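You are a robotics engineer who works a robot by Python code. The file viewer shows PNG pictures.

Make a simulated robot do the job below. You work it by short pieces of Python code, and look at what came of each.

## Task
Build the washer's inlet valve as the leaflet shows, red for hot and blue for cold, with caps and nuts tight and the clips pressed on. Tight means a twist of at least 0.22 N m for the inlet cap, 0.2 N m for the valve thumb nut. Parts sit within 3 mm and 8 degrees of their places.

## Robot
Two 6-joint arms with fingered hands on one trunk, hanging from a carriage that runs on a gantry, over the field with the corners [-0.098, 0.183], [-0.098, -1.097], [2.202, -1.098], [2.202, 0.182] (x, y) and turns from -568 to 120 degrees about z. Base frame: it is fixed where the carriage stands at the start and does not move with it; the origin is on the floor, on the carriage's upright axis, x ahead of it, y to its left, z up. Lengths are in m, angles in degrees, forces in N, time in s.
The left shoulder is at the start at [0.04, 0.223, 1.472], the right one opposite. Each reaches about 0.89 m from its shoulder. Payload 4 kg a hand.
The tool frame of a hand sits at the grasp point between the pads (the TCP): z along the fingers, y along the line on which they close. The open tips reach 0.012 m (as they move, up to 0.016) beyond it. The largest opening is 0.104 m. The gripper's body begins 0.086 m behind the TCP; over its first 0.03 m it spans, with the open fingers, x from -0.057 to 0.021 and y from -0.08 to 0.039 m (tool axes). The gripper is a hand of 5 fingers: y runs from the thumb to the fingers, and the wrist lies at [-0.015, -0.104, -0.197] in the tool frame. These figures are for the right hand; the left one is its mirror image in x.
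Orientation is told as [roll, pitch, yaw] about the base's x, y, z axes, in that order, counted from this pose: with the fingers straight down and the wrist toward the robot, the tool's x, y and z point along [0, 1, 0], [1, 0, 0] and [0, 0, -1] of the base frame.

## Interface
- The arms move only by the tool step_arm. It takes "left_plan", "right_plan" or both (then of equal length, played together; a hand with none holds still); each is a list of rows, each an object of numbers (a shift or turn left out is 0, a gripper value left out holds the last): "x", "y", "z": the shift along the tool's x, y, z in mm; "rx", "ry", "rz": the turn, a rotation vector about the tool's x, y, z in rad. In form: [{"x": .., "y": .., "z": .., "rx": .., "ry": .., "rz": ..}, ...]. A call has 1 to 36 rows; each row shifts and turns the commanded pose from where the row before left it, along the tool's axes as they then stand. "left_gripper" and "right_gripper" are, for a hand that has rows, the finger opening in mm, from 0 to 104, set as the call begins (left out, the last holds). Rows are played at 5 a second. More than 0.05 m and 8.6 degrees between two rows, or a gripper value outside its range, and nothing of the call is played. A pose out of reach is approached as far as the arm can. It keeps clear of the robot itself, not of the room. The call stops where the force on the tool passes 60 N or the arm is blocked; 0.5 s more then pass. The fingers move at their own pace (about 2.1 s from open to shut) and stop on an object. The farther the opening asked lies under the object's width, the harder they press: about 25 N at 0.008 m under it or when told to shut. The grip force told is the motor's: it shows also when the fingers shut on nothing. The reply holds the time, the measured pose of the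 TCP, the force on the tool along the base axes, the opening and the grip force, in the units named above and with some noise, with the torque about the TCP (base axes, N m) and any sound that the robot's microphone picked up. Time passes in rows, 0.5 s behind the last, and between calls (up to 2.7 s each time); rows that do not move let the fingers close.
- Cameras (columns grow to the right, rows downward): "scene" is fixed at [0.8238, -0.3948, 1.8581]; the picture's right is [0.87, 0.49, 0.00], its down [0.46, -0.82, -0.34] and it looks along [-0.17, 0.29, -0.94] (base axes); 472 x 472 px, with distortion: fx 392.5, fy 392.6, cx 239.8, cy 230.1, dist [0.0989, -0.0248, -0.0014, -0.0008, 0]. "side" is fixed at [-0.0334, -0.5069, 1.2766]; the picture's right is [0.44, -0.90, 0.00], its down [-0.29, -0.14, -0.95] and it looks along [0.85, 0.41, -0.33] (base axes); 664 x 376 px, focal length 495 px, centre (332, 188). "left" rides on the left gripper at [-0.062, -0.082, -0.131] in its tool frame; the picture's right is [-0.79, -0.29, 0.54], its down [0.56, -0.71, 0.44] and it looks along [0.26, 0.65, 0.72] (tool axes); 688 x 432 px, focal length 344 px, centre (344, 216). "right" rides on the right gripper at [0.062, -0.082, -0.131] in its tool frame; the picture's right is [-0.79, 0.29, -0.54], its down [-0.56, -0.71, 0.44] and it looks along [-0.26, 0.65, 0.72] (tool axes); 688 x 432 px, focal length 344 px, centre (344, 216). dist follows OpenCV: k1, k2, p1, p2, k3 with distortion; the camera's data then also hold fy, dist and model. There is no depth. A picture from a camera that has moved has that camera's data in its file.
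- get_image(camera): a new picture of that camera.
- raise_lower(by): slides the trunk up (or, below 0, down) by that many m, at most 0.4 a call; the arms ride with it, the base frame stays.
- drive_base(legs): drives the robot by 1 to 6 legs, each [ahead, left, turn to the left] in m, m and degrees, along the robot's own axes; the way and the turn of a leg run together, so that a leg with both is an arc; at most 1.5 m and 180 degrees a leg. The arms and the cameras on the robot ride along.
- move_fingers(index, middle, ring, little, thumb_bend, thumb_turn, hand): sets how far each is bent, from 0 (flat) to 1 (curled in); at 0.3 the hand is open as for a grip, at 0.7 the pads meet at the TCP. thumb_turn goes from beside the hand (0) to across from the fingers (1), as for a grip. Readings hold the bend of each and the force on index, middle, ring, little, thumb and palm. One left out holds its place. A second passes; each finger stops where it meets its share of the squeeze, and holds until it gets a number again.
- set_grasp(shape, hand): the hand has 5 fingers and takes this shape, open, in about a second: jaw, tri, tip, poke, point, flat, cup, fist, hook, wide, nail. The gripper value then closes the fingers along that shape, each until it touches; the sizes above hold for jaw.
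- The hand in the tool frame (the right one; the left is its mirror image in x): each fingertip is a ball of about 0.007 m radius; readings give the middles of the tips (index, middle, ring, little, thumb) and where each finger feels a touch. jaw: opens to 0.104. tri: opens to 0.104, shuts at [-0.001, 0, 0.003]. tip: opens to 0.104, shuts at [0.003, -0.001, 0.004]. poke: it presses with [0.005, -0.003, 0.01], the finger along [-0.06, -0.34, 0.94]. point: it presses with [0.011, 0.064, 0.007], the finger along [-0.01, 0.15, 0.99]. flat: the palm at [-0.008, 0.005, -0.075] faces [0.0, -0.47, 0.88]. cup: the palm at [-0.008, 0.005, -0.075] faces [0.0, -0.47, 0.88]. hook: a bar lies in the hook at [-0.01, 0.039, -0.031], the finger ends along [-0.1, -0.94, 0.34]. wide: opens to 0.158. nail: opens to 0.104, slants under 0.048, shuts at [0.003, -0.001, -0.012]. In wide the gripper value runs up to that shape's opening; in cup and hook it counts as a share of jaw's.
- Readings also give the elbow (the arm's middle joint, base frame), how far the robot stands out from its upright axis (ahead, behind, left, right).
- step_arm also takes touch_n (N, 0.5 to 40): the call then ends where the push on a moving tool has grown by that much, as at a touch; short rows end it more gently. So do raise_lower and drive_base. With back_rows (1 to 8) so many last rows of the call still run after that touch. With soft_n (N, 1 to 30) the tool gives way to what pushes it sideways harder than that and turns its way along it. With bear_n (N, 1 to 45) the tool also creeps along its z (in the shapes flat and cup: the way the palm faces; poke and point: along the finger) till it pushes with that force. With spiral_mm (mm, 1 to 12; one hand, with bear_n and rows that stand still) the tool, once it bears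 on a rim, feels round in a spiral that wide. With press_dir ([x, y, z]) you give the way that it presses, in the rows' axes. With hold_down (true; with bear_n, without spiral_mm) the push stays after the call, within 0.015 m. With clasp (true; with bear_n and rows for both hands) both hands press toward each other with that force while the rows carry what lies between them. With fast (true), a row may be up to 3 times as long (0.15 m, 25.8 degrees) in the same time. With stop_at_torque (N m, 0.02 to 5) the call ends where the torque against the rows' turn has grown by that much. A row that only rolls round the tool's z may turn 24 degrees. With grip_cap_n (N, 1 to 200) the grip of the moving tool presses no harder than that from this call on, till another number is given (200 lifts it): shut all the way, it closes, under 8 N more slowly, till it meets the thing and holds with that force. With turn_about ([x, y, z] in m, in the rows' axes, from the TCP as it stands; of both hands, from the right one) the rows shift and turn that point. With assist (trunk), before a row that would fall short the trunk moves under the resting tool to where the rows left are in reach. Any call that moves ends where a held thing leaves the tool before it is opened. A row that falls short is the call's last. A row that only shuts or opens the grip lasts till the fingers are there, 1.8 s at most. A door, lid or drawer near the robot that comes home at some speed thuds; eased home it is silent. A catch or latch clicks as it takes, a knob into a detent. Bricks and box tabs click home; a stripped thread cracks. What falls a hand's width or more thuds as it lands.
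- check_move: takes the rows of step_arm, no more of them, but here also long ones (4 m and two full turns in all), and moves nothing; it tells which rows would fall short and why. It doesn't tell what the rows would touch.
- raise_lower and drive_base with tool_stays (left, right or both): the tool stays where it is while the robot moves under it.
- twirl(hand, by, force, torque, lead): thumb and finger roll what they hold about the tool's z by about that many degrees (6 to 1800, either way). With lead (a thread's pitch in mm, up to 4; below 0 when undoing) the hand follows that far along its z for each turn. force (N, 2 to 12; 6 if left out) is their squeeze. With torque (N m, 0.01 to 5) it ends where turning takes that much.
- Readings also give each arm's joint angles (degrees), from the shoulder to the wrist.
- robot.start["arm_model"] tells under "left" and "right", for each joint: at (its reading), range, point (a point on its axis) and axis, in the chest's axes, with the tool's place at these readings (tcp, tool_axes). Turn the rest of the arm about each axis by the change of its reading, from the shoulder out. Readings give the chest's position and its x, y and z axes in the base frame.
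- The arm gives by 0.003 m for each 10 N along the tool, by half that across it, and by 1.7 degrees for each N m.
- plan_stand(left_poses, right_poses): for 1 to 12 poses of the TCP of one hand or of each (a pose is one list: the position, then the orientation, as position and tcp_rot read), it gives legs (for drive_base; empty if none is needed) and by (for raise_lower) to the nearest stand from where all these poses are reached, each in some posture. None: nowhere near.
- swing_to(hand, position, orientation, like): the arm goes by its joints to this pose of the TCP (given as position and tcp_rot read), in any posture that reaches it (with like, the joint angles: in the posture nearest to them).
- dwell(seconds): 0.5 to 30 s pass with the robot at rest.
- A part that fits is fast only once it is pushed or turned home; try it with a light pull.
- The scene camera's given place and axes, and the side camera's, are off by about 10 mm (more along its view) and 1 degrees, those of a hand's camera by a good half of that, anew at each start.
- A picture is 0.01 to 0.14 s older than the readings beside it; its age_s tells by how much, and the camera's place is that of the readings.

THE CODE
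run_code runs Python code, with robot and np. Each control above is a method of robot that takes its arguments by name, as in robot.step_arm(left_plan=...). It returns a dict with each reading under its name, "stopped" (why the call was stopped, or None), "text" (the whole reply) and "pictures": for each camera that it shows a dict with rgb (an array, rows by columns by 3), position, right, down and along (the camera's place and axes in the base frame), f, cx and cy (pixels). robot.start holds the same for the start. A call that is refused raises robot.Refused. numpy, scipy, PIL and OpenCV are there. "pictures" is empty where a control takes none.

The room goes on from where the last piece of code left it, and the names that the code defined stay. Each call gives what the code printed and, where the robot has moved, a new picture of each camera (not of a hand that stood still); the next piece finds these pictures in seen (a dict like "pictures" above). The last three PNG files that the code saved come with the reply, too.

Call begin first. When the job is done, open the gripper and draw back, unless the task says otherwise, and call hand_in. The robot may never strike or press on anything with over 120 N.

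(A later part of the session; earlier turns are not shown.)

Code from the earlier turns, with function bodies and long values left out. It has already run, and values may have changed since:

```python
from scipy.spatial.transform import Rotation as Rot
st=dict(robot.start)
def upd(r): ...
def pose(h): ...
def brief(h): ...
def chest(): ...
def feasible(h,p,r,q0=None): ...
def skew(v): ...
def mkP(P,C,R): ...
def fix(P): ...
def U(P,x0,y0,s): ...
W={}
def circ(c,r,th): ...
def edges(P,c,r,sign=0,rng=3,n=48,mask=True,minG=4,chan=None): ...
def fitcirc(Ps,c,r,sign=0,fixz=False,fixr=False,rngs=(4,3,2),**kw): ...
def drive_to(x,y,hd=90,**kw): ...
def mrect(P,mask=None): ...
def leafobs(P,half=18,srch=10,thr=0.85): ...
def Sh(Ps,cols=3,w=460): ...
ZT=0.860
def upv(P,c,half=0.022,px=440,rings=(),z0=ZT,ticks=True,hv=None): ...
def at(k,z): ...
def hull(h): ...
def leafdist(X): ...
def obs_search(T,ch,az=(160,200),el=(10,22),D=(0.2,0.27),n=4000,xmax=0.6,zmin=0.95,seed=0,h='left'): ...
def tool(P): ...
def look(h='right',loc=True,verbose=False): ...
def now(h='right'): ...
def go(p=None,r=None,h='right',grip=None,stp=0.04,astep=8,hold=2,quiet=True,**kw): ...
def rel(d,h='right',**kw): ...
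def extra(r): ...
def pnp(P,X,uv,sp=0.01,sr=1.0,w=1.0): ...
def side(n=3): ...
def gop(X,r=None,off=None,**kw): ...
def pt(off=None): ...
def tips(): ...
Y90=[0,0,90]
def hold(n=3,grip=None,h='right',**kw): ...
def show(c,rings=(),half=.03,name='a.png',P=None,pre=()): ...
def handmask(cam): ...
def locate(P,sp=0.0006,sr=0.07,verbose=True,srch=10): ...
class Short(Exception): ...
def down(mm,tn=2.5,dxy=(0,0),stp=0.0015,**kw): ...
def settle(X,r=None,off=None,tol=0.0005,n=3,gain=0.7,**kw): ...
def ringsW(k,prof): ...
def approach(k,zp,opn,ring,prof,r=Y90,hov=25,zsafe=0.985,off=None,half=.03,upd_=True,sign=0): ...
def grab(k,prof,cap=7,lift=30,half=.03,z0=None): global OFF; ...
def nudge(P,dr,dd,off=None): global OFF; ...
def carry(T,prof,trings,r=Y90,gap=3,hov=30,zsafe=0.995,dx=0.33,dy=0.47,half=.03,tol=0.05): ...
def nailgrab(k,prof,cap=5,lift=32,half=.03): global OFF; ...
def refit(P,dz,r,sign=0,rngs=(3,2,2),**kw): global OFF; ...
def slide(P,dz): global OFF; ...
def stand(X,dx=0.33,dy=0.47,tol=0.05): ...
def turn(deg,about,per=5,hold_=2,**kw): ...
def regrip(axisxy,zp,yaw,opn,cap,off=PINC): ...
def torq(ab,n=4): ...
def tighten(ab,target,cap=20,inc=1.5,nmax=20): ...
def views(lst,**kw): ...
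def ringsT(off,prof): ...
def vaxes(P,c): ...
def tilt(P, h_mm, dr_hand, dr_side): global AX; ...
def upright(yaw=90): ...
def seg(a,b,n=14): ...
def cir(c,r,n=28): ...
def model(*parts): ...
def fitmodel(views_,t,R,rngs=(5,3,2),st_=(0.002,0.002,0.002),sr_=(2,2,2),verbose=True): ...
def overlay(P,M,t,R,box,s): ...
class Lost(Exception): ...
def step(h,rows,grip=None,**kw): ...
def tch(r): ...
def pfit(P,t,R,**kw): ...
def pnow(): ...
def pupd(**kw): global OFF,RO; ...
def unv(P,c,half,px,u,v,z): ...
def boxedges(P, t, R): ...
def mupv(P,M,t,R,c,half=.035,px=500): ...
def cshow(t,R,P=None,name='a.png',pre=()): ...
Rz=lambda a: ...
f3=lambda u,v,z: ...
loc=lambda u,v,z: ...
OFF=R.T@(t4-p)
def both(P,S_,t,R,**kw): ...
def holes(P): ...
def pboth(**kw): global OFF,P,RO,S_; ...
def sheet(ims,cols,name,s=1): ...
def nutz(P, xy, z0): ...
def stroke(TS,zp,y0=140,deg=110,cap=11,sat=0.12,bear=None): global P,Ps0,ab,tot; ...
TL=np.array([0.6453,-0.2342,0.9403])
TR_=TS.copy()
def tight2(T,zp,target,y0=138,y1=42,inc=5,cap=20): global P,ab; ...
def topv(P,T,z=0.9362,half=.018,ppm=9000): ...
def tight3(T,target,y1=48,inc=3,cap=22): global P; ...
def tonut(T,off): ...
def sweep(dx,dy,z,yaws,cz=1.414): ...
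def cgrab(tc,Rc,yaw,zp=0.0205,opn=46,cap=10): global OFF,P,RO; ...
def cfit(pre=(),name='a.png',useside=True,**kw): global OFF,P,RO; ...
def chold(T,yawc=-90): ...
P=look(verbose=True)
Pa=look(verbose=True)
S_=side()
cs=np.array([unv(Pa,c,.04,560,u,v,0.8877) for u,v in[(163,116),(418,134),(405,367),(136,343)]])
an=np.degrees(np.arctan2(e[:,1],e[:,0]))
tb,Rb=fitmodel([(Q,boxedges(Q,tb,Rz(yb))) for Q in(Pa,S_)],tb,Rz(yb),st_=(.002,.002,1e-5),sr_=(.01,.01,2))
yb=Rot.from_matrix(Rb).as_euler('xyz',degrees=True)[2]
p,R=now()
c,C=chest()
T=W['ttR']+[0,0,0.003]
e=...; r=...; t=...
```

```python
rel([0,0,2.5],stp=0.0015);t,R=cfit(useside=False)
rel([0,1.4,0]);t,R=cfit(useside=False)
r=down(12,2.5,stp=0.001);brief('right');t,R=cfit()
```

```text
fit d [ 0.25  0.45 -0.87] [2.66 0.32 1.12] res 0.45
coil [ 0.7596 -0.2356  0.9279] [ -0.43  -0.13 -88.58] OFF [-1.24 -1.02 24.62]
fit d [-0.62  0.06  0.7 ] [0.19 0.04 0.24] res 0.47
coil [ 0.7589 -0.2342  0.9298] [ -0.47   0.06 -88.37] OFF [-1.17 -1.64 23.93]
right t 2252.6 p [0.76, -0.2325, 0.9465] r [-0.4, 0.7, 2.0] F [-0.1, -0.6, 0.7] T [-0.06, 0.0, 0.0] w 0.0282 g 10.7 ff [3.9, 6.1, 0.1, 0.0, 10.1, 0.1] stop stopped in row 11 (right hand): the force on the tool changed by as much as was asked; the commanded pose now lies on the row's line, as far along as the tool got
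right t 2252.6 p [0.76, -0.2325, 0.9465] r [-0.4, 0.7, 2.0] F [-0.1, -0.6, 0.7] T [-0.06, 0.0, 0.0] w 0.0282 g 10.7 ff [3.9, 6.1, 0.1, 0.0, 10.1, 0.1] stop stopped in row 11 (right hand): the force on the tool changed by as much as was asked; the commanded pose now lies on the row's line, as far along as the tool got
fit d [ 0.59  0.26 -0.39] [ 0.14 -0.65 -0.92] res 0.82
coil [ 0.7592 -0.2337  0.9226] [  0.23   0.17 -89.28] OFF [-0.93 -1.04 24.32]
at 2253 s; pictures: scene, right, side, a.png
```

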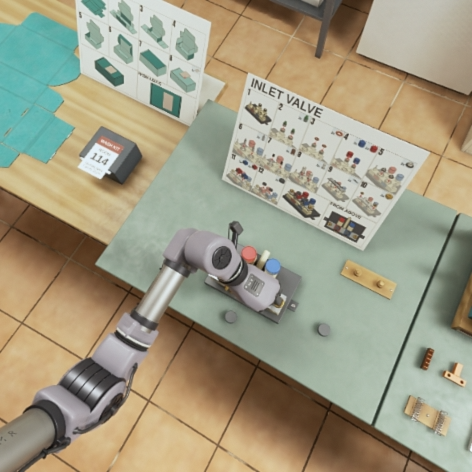

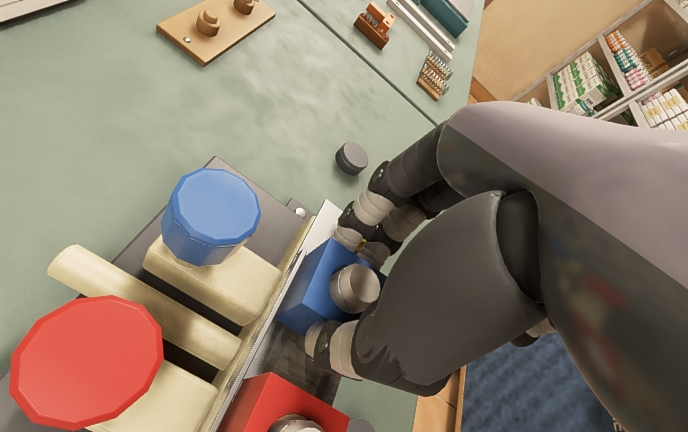

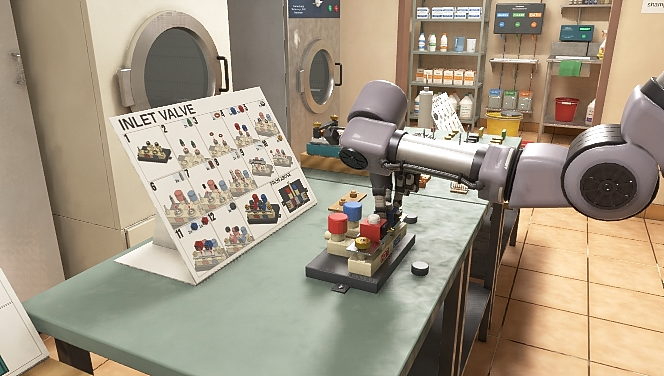

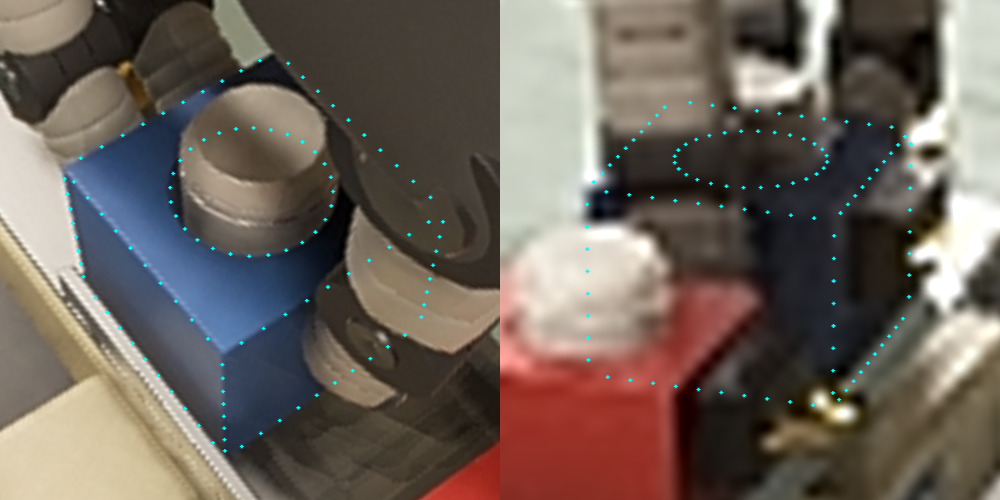

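```python
hold(4,42);brief('right');rel([0,0,25],stp=0.005,touch_n=3);rel([0,0,30],stp=0.012,touch_n=3)
go([0.80,-0.21,1.005],[0,0,90],astep=7);Pa=look(verbose=True);S_=side(6)
ims=[]
for k in('ttL','ttR'):
    t=np.r_[W[k][:2],0.9224];R=Rz(-90)
    def be(Q): 
        M,Tn=boxedges(Q,t,R);ok=(np.hypot(M[:,0],M[:,1])>0.012)&(M[:,2]>0.008);return M[ok],Tn[ok]
    t,R=fitmodel([(Q,be(Q)) for Q in(Pa,S_)],t,R);print(k,t.round(4),Rot.from_matrix(R).as_euler('xyz',degrees=True).round(1))
    ims+=[mupv(Q,be(Q)[0],t,R,t+[0,0,.018],px=420) for Q in(Pa,S_)]
sheet(ims,4,'b.png')
robot.set_grasp(shape='tip',hand='right');hold(3,40)
stand(W['clipA'],0.40,0.49,tol=0.02);look()
go([0.735,-0.32,0.985],[0,0,60],stp=0.02);Pb=look(verbose=True)
c=at('clipA',7);CL=[(0,14),(13.5,13.2)]
sheet([upv(Q,c,.025,px=500,rings=ringsW('clipA',CL)) for Q in(Pb,side(6))],2,'a.png')
```

```text
right t 2254.3 p [0.7601, -0.2325, 0.9463] r [-0.4, 0.7, 2.0] F [-0.1, -0.8, -0.2] T [0.01, 0.01, 0.02] w 0.0411 g 0.0 ff [0.1, 0.1, 0.0, 0.1, 0.0, 0.0] stop None
loc n 68 1 d [ 0.12 -0.09 -0.29] [-0.02 -0.05 -0.01]
fit d [1.09 0.44 0.01] [-0.88  0.26 -0.03] res 0.46
ttL [ 0.6962 -0.2341  0.9224] [ -0.3  -0.9 -90. ]
fit d [1.05 0.67 0.4 ] [-0.27 -0.47  0.96] res 0.48
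ttR [ 0.7599 -0.2334  0.9228] [  0.5  -0.3 -89. ]
base [0.3224, -0.8011, 1.4132] None
loc n 24 0 d [ 0.25 -0.19  0.28] [ 0.02 -0.03 -0.04]
at 2267 s; pictures: scene, right, left, side, b.png, a.png
```

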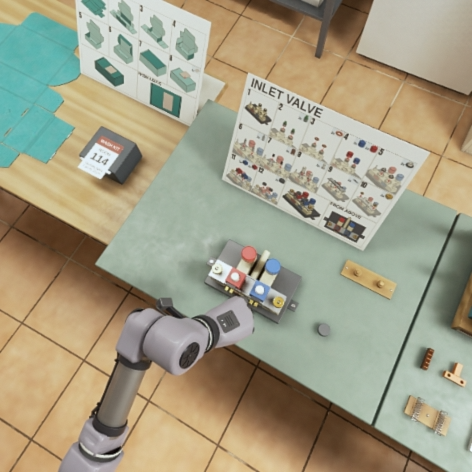

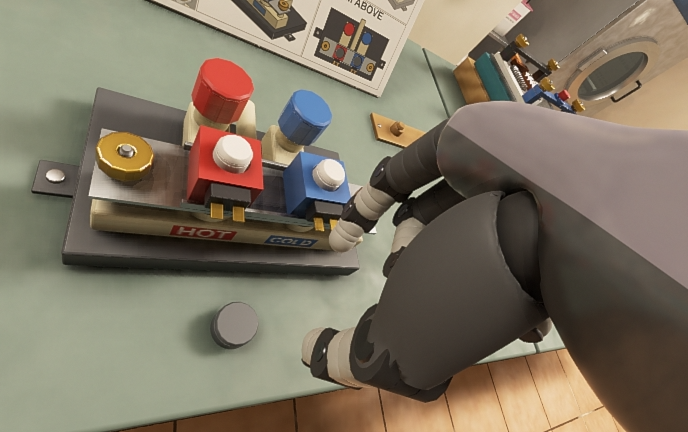

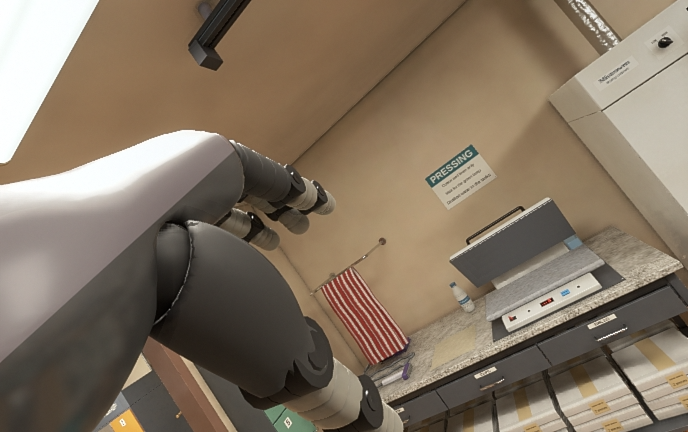

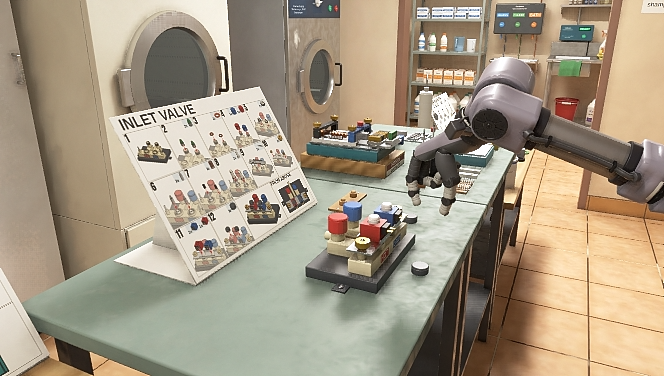

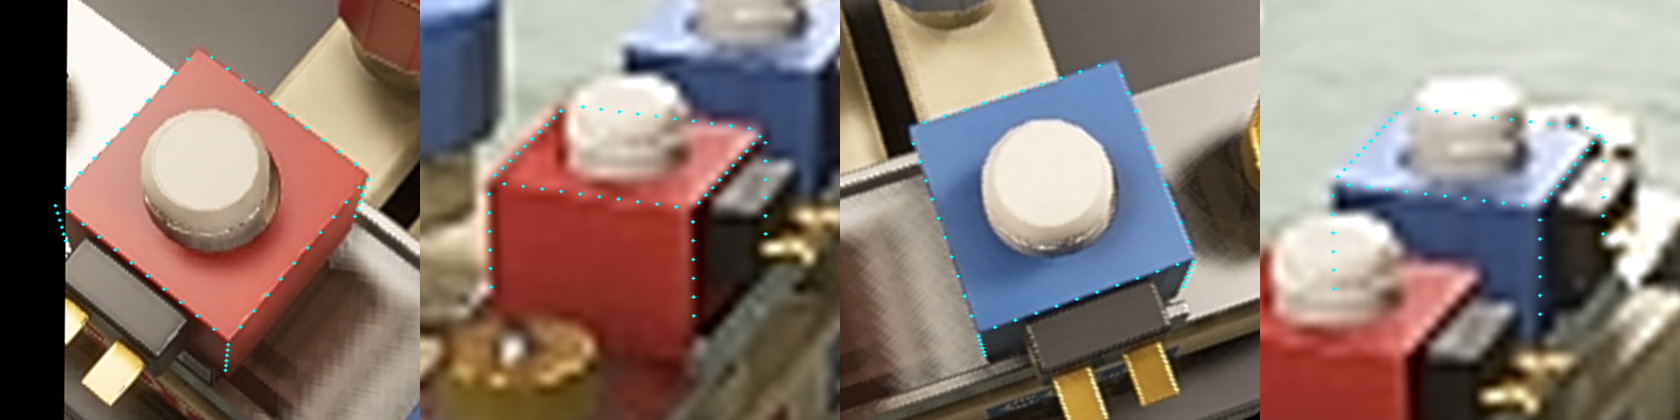

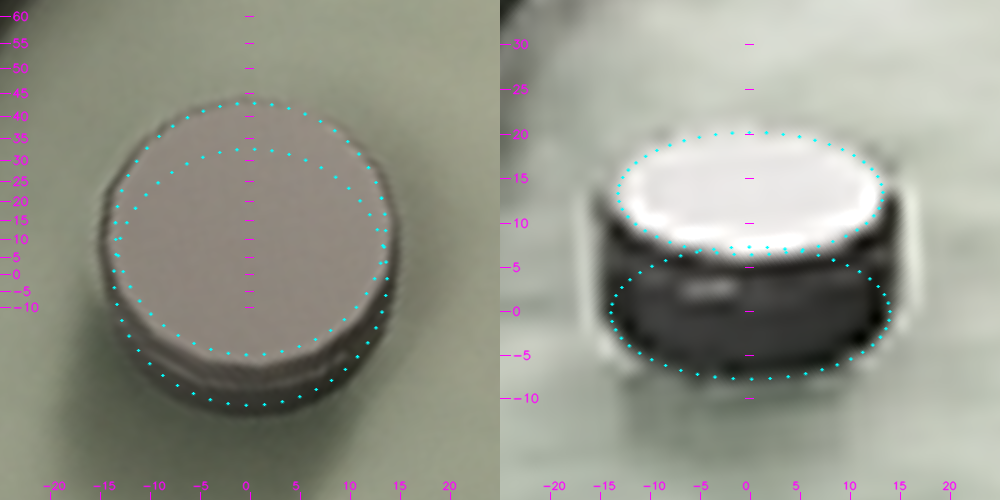

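```python
CL=[(0,15),(10,15),(13.5,13.7)];AX=np.array([0,0,-1.])
print(fitcirc([Pb,side(6)],at('clipA',13.5),0.0137,0,mask=False,rngs=(2,1.5)))
W['clipA'][:2]=[0.723,-0.3114]
PCL=np.array([0.004,-0.0006,0.0035])
print([feasible('right',[0.723,-0.311,z],[0,0,15]) for z in(0.98,0.872)])
approach('clipA',9.3,42,(13.5,13.7),CL,r=[0,0,15],off=PCL,zsafe=0.985,hov=28)
```

```text
(array([ 0.7224, -0.3112,  0.8738]), np.float64(0.013742337900689605), 0.15578215002469015, 2)
[(np.True_, array([ 14.1398,   4.6223,   0.    ,  91.4955, -30.9959, -93.7831,  68.8534])), (np.True_, array([ 12.0715,   3.7448,   0.    ,  73.9304, -32.7025, -77.2013,  79.4281]))]
fit shift [-0.67 -0.2   0.  ] res 0.44
settled err mm [-0.27 -1.36 -0.82] rpy [-0.29  0.09 15.32]
settled err mm [-0.64 -0.05  0.04] rpy [-0.23  0.08 15.27]
(array([0.008 , 0.0269, 0.0037]), array([ 0.0004, -0.0299,  0.0027]))
at 2277 s; pictures: scene, right, side, a.png
```

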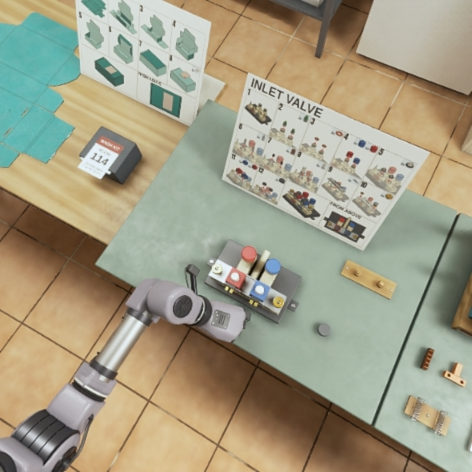

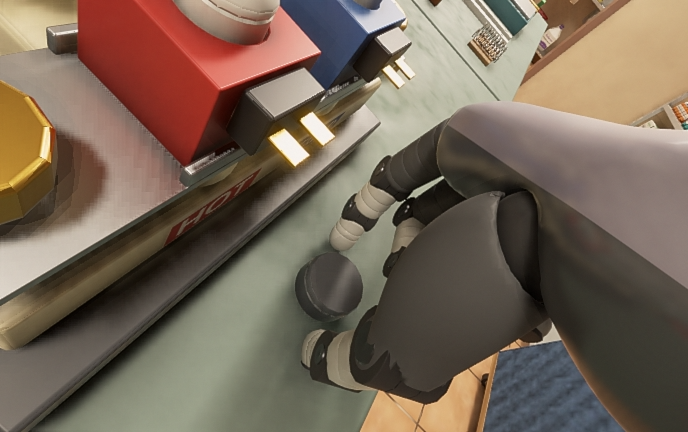

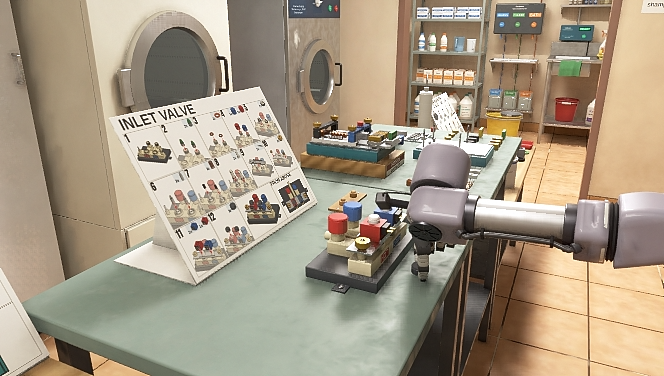

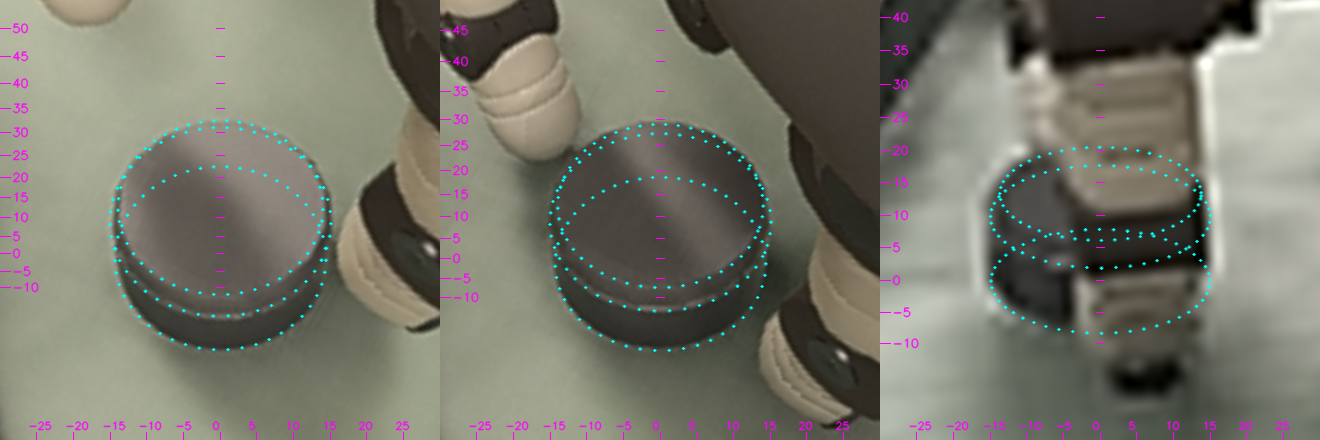

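```python
r=down(1.0,1.5,stp=0.0005);P=grab('clipA',CL,cap=6,lift=25)
```

```text
right t 2278.3 p [0.7247, -0.3153, 0.8727] r [-0.3, 0.1, 15.3] F [0.1, 0.0, 0.9] T [-0.01, 0.01, -0.02] w 0.0432 g 0.1 ff [0.5, 0.0, 0.0, 0.1, 0.1, 0.0] stop stopped in row 2 (right hand): the force on the tool changed by as much as was asked; the commanded pose now lies on the row's line, as far along as the tool got
right t 2280.0 p [0.7248, -0.3151, 0.873] r [-0.3, 0.0, 15.3] F [0.2, -0.5, 1.1] T [0.0, -0.02, 0.02] w 0.021 g 5.9 ff [6.9, 0.0, 0.0, 0.0, 5.9, 0.1] stop None
(array([0.0076, 0.018 , 0.0046]), array([-0.001 , -0.0209,  0.0033])) ['right_touch: [[0.0065, 0.0142, 0.005], -, -, -, [0.0007, -0.0156, 0.0018]]']
OFF [ 0.0043 -0.0007  0.0127]
right t 2281.3 p [0.7249, -0.3145, 0.8969] r [-0.3, 0.1, 15.3] F [0.9, 0.7, -0.7] T [0.03, 0.03, 0.01] w 0.021 g 6.3 ff [6.0, 0.1, 0.1, 0.0, 5.9, 0.1] stop None
at 2281 s; pictures: scene, right, side, b.png
```

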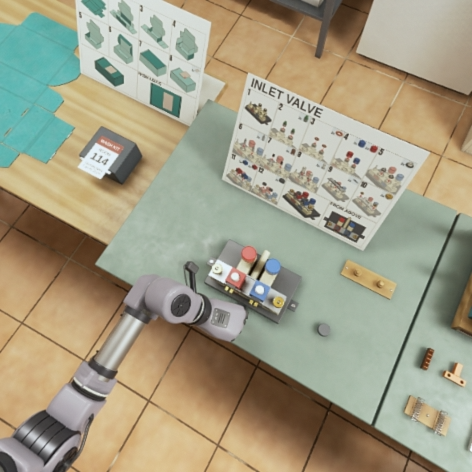

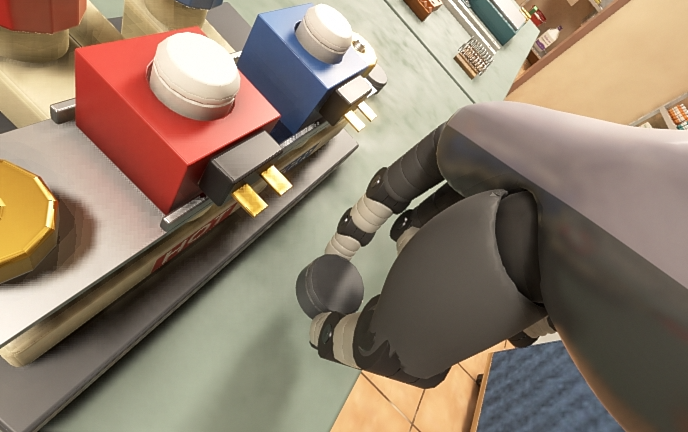

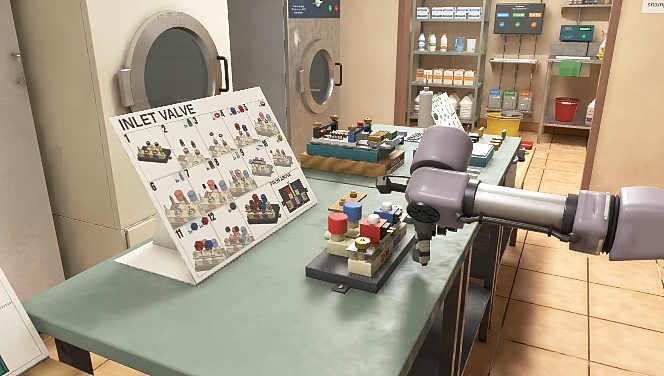

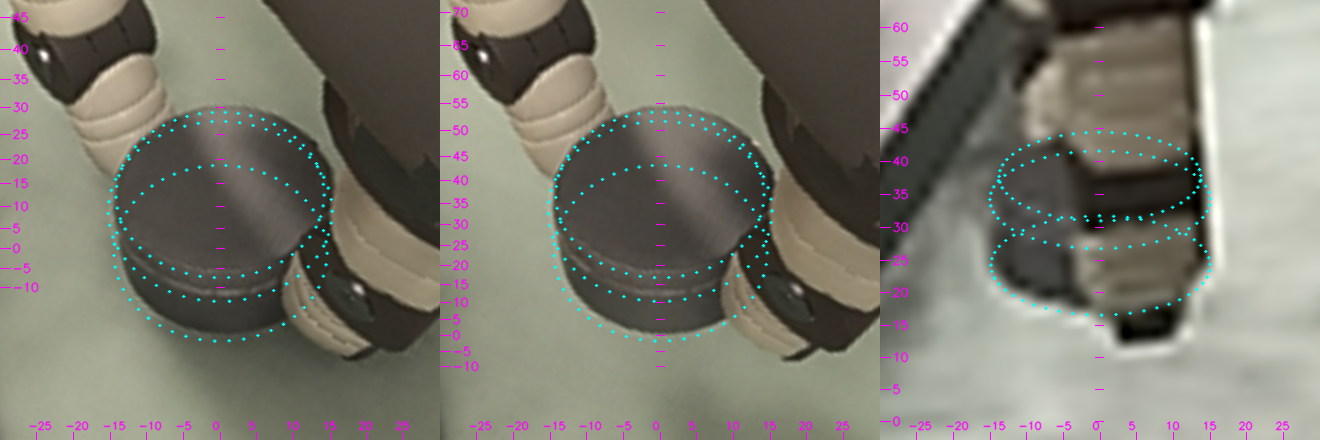

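```python
nudge(P,0.6,-1.0)
p,R=now();go([p[0],p[1],0.995],stp=0.012);go(None,[0,0,90],astep=6)
T=W['ttL'].copy()
P=carry(T,CL,[(T,0.008)],gap=3,hov=22,zsafe=0.995,dx=0.35,dy=0.48,half=.028)
```

```text
OFF [ 0.0031 -0.0001  0.0127]
base [0.3447, -0.7141, 1.4132] None
loc n 69 0 d [ 0.31 -0.64  0.33] [-0.03  0.   -0.  ]
settled err mm [-0.32 -0.34 -0.63] rpy [ 0.12  0.5  89.87]
settled err mm [ 0.51 -0.54 -0.68] rpy [ 0.11  0.49 89.9 ]
right t 2293.8 p [0.6991, -0.234, 0.9772] r [0.1, 0.5, 89.9] F [0.2, -0.3, -0.1] T [-0.02, -0.02, -0.01] w 0.0227 g 6.0 ff [6.3, 0.0, 0.0, 0.0, 6.2, 0.1] stop None
at 2294 s; pictures: scene, right, left, side, a.png
```

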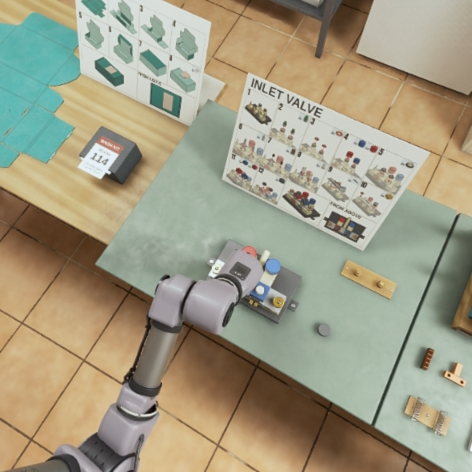

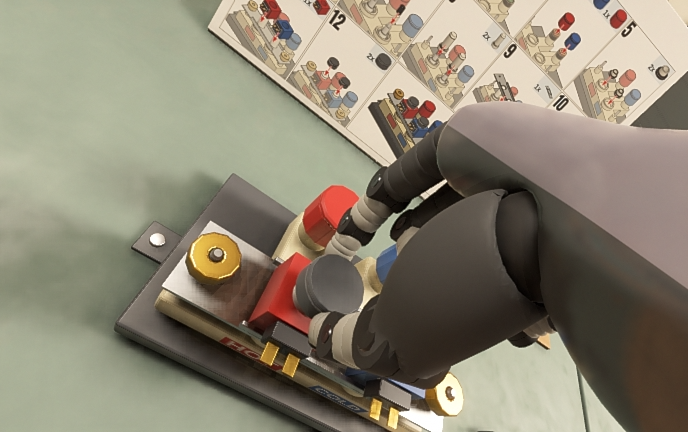

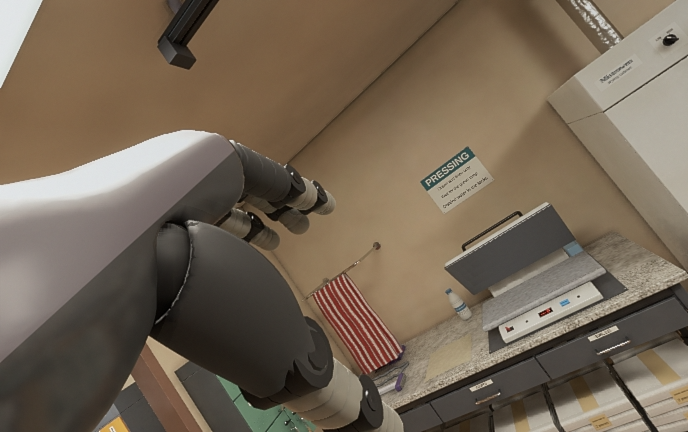

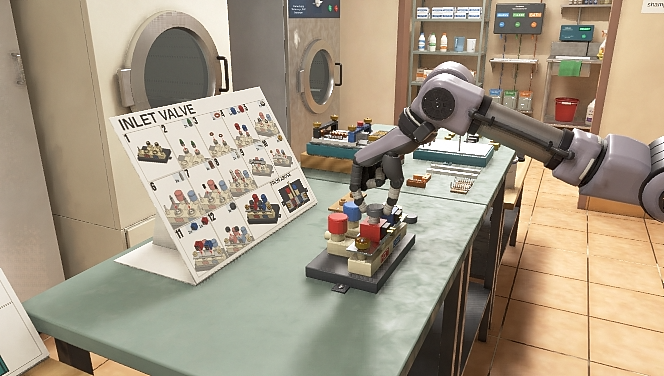

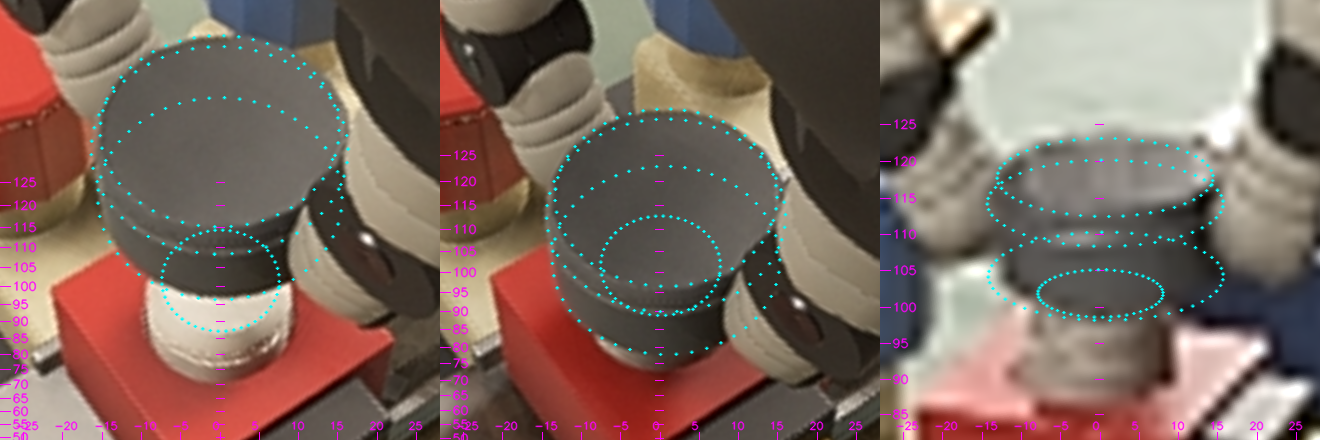

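```python
e=(T-pt(OFF))*1000
r=down(16,2.0,dxy=(e[0]*0.7,e[1]*0.7),stp=0.001);P=look();print(pt(OFF))
show(T,ringsT(OFF,CL),P=P,half=.028);None
```

```text
right t 2297.1 p [0.6981, -0.234, 0.967] r [0.1, 0.5, 89.9] F [0.1, 2.0, -1.2] T [0.0, -0.01, 0.02] w 0.023 g 5.9 ff [6.7, 0.0, 0.0, 0.0, 5.7, 0.1] stop stopped in row 14 (right hand): the force on the tool changed by as much as was asked; the commanded pose now lies on the row's line, as far along as the tool got
[ 0.6954 -0.2345  0.9545]
at 2297 s; pictures: scene, right, side, a.png
```

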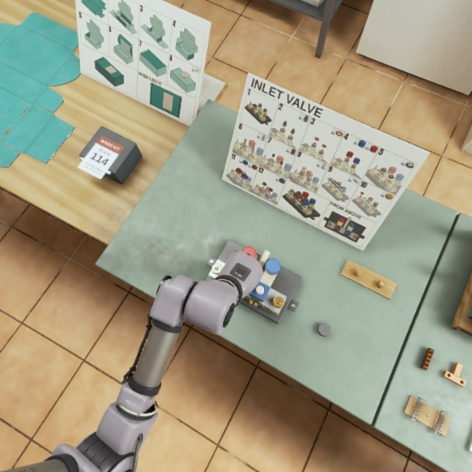

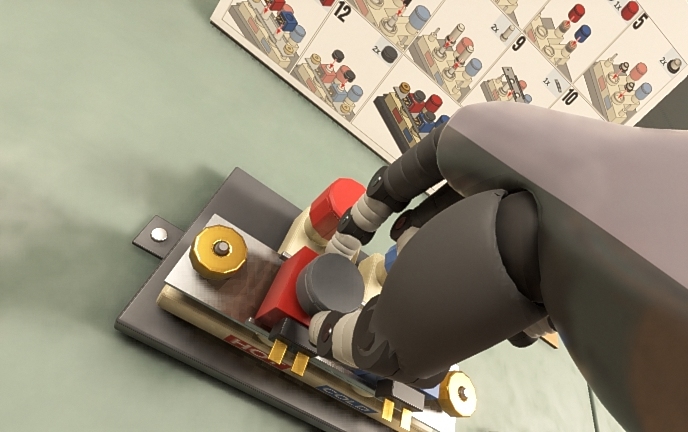

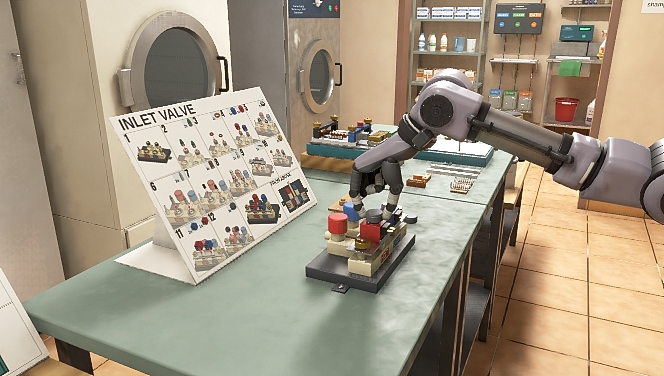

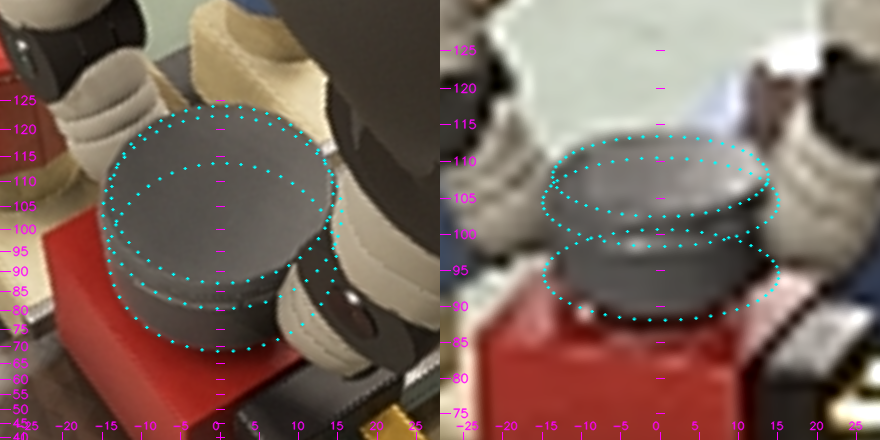

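```python
r=down(4,3.0,stp=0.0007);P=look();print(pt(OFF));r=upd(robot.dwell(seconds=1));brief('right')
hold(4,40);rel([0,0,28],stp=0.007);P=look();S_=side(6)
def clipz(P,S_,T):
    c,rr,e,n=fitcirc([P,S_],np.r_[T[:2],zt0],0.0137,0,fixr=True,mask=False,rngs=(3,2,1.5));print('clip top',c.round(4),round(e,2));return c
zt0=0.967;c=clipz(P,S_,T)
sheet([upv(Q,T,.028,px=500,rings=[(c,0.0137),(c-[0,0,.0135],0.014)]) for Q in(P,S_)],2,'a.png')
```

```text
[ 0.6957 -0.2343  0.9504]
right t 2299.7 p [0.6982, -0.2348, 0.9625] r [0.1, 0.4, 89.9] F [0.1, 1.3, 0.1] T [0.03, -0.02, -0.01] w 0.0234 g 6.0 ff [6.7, 0.1, 0.0, 0.1, 5.4, 0.0] stop None
clip top [ 0.6952 -0.2353  0.9649] 0.21
at 2303 s; pictures: scene, right, side, a.png
```

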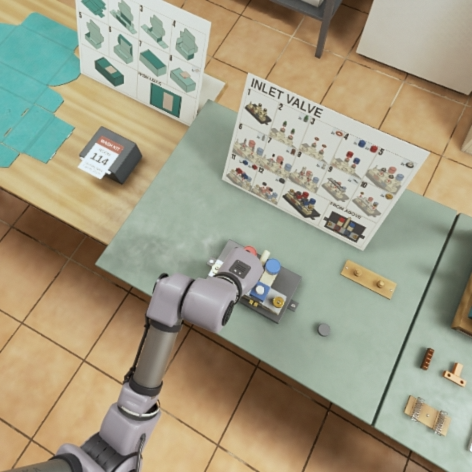

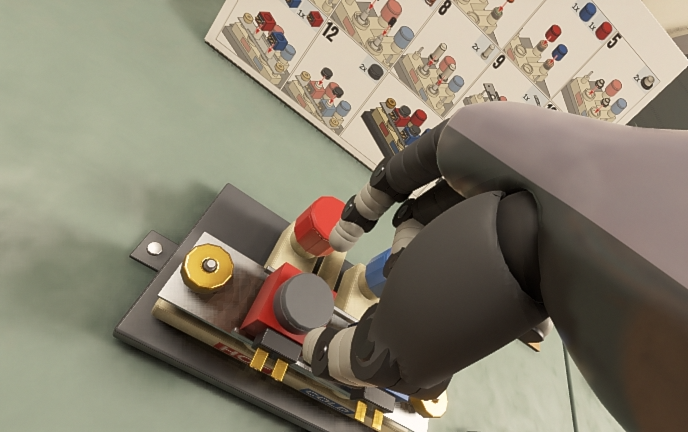

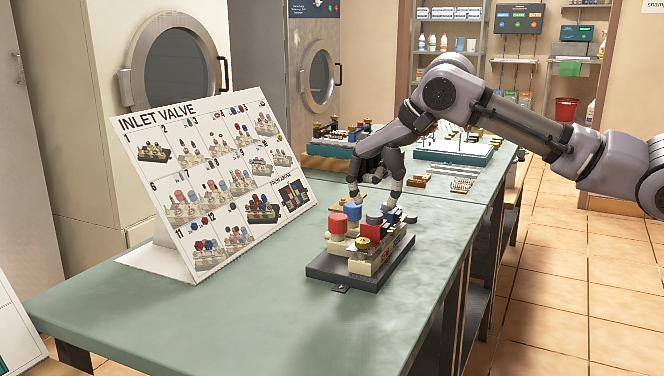

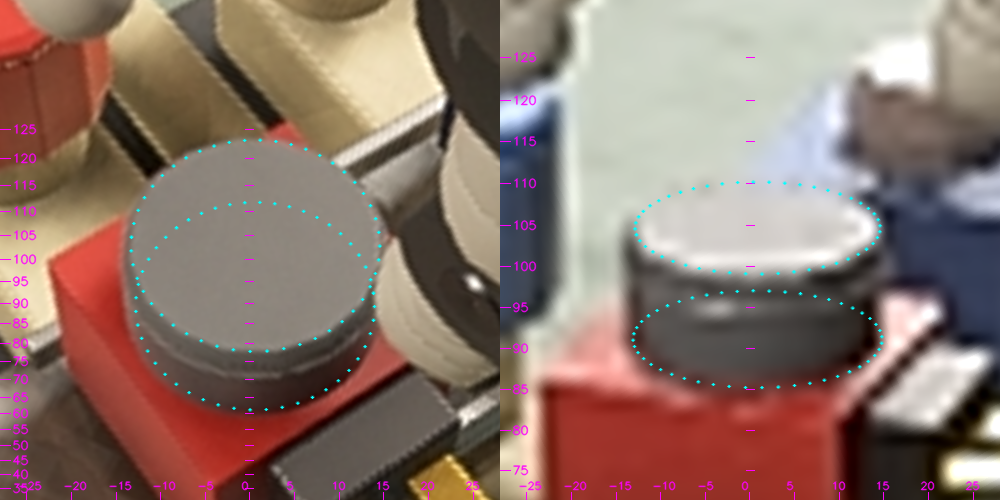

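```python
def press(T,forces=(6,12,18,24)):
    hold(7,0,grip_cap_n=12);tp=tips();off=(tp[0]+tp[1])/2;print('tips',tp)
    X=np.r_[T[:2],0.965+0.009+0.005];gop(X,Y90,off,stp=0.006,touch_n=3);settle(X,None,off,n=3,tol=0.0006)
    r=down(10,2.5,stp=0.001);look();print('touch',pt(off).round(4))
    for f in forces:
        r=hold(8,bear_n=f);look();print(f,pt(off).round(4),st['right_ft_force'],r['stopped'])
        if any(w in r['text'] for w in('click','snap','crack')): print(r['text']);break
    return off
off=press(W['ttL']);P=look();S_=side()
sheet([upv(Q,T,.028,px=500) for Q in(P,S_)],2,'a.png')
```

```text
tips (array([0.006 , 0.0032, 0.0049]), array([-0.0034, -0.0021,  0.0018]))
settled err mm [ 0.32  0.38 -0.31] rpy [-0.07 -0.18 89.87]
NOTE heard: snap
right t 2311.2 p [0.6958, -0.2347, 0.9767] r [0.0, -0.1, 89.9] F [-0.5, -0.5, 0.2] T [0.01, 0.03, 0.03] w 0.0 g 11.9 ff [0.0, 0.0, 0.0, 0.1, 0.1, 0.1] stop stopped in row 10 (right hand): the force on the tool changed by as much as was asked; the commanded pose now lies on the row's line, as far along as the tool got
touch [ 0.6954 -0.2335  0.9738]
6 [ 0.6955 -0.2334  0.9733] [-1.3, 0.4, 7.2] None
12 [ 0.6954 -0.2332  0.9734] [0.2, -0.1, 10.2] None
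18 [ 0.6956 -0.2327  0.9733] [-2.2, -5.3, 20.6] None
24 [ 0.6957 -0.2323  0.9733] [-1.8, -7.3, 23.8] None
at 2319 s; pictures: scene, right, side, a.png
```

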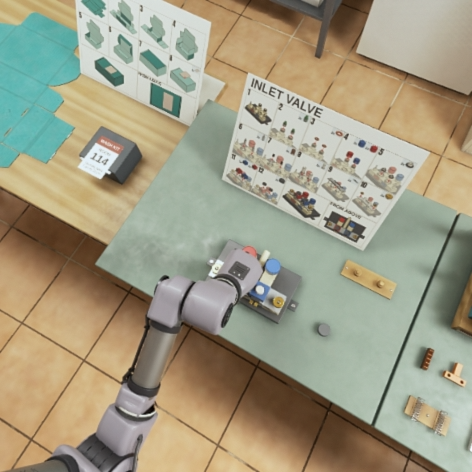

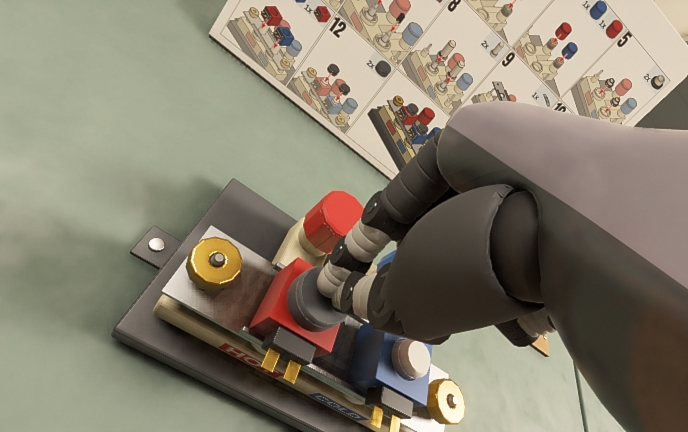

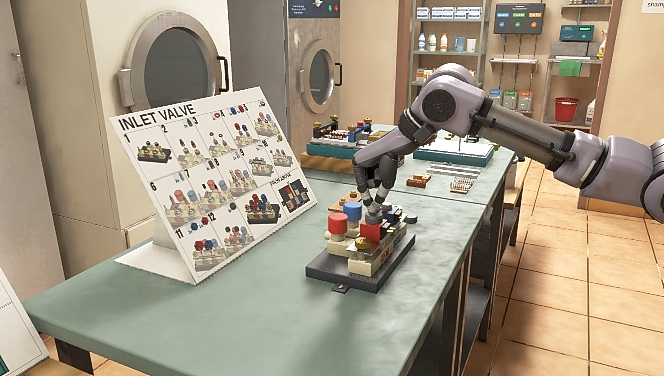

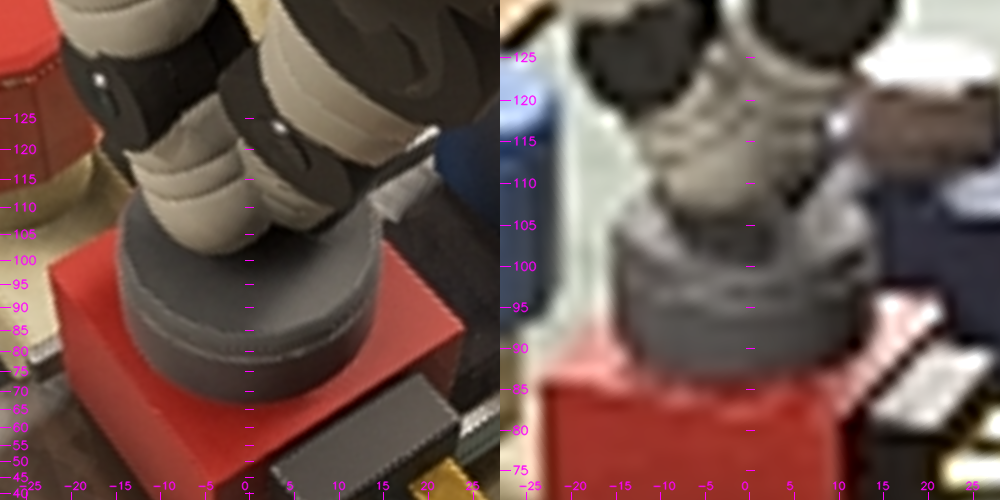

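```python
rel([0,0,16],stp=0.004);hold(5,42);P=look();S_=side(6);zt0=0.965;c=clipz(P,S_,T)
ims=[upv(Q,T,.028,px=440,rings=[(c,0.0137)]) for Q in(P,S_)]
def pulltest(T,c):
    X=np.r_[c[:2],c[2]-0.0035];settle(X+[0,0,.018],Y90,PCL,n=1,tol=0.001);r=gop(X,None,PCL,stp=0.005,touch_n=2);settle(X,None,PCL,n=2,tol=0.0007)
    hold(6,0,grip_cap_n=6);r=upd(robot.dwell(seconds=1));brief('right');f0=st['right_ft_force'][2]
    for i in range(4):
        step('right',[{'z':-0.5},{'x':0}]);r=upd(robot.dwell(seconds=1));print(st['right_tcp_pos'] if 'right_tcp_pos' in st else pose('right')[0],st['right_ft_force'],[l for l in r['text'].split('\n') if 'heard' in l])
        if st['right_ft_force'][2]<-1.6: break
    Q=side(4);P=look();hold(4,42);rel([0,0,25],stp=0.007);return [upv(P,T,.028,px=440,rings=[(c,0.0137)]),upv(Q,T,.028,px=440,rings=[(c,0.0137)])]
ims+=pulltest(T,c);P=look();c2=clipz(P,side(6),T);sheet(ims,4,'a.png')
```

```text
clip top [ 0.695  -0.2342  0.9656] 0.28
settled err mm [-0.14  0.77  0.14] rpy [-0.04 -0.26 90.36]
settled err mm [-0.16 -0.43 -0.42] rpy [-0.03 -0.32 90.36]
right t 2327.5 p [0.6988, -0.2347, 0.965] r [-0.1, -0.4, 90.3] F [0.2, 2.0, 0.2] T [0.0, 0.03, -0.01] w 0.0238 g 6.0 ff [7.0, 0.0, 0.0, 0.0, 5.3, 0.1] stop None
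[ 0.6988 -0.2348  0.965 ] [-0.2, 0.2, 0.2] []
[ 0.6988 -0.235   0.9654] [-0.1, 0.8, -0.9] []
[ 0.6988 -0.235   0.9654] [0.0, 0.2, -1.6] []
[ 0.698  -0.2333  0.9663] [-0.1, 1.6, -3.4] []
clip top [ 0.695  -0.2344  0.9655] 0.19
at 2337 s; pictures: scene, right, side, a.png
```

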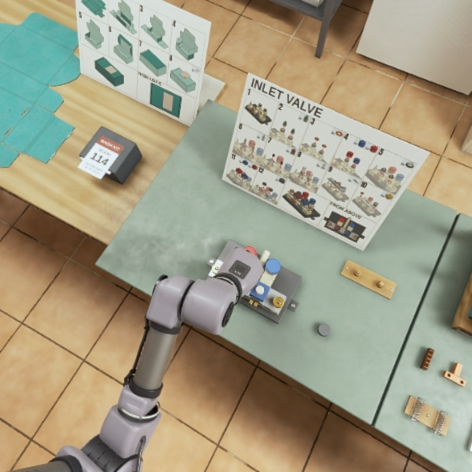

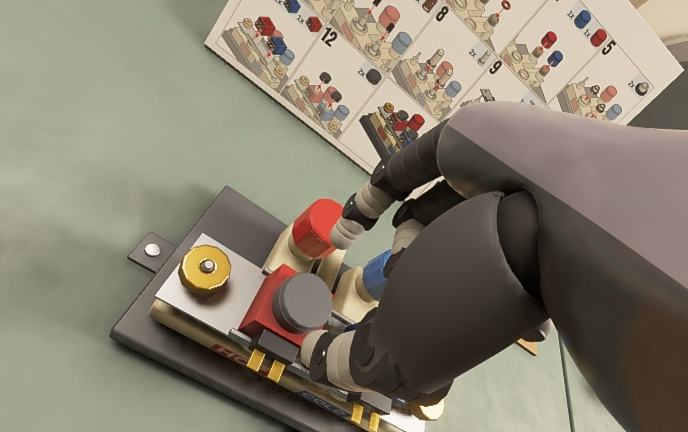

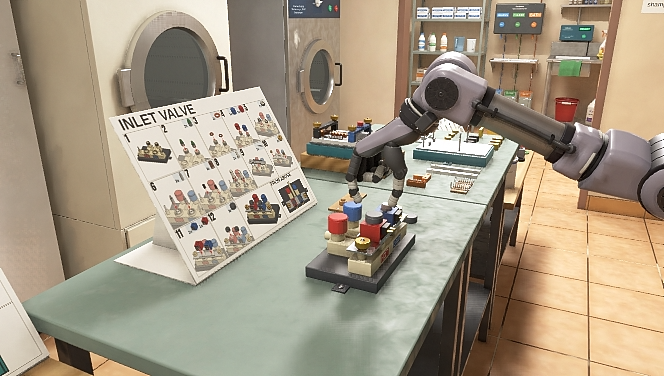

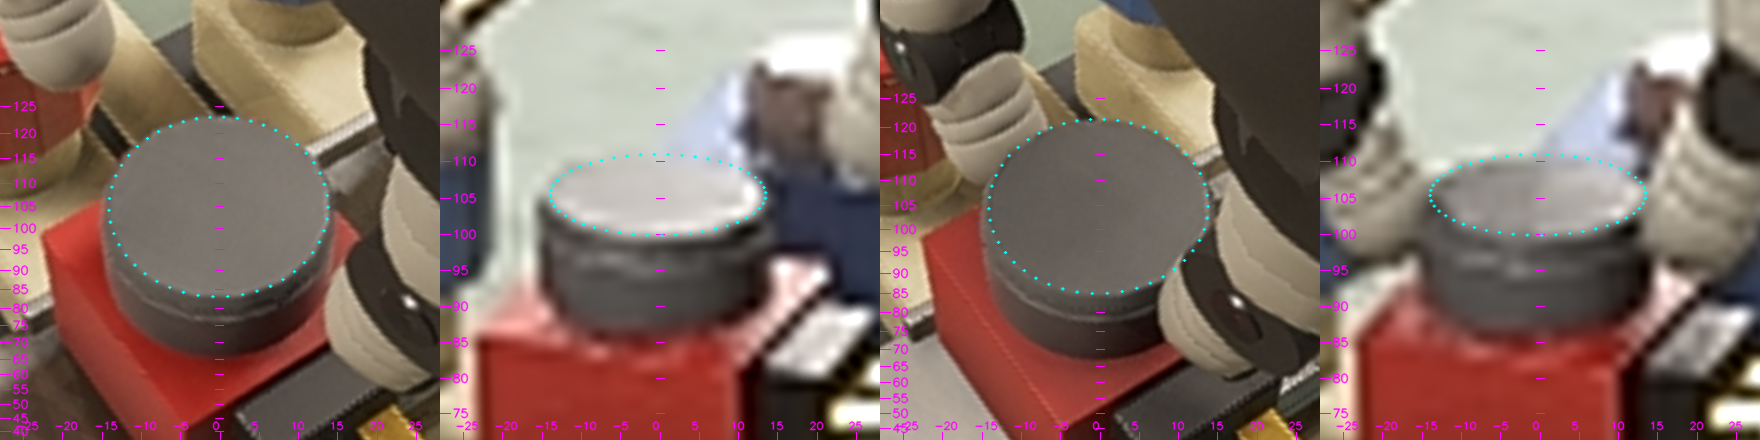

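```python
rel([0,0,12]);stand(W['clipB'],0.34,0.48);AX=np.array([0,0,-1.])
CL=[(0,14.2),(10,15),(13.5,13.7)]
approach('clipB',9.3,42,(13.5,13.7),CL,off=PCL,zsafe=1.0,hov=28)
```

```text
base [0.5925, -0.7066, 1.4137] None
fit shift [-0.5  -0.69  0.  ] res 0.28
settled err mm [-0.5  -0.41 -0.06] rpy [ 0.25  0.28 89.91]
settled err mm [ 0.26 -0.13  0.12] rpy [ 0.25  0.33 89.97]
(array([0.0073, 0.0278, 0.004 ]), array([-0.0001, -0.0293,  0.0027]))
at 2347 s; pictures: scene, right, left, side, a.png
```

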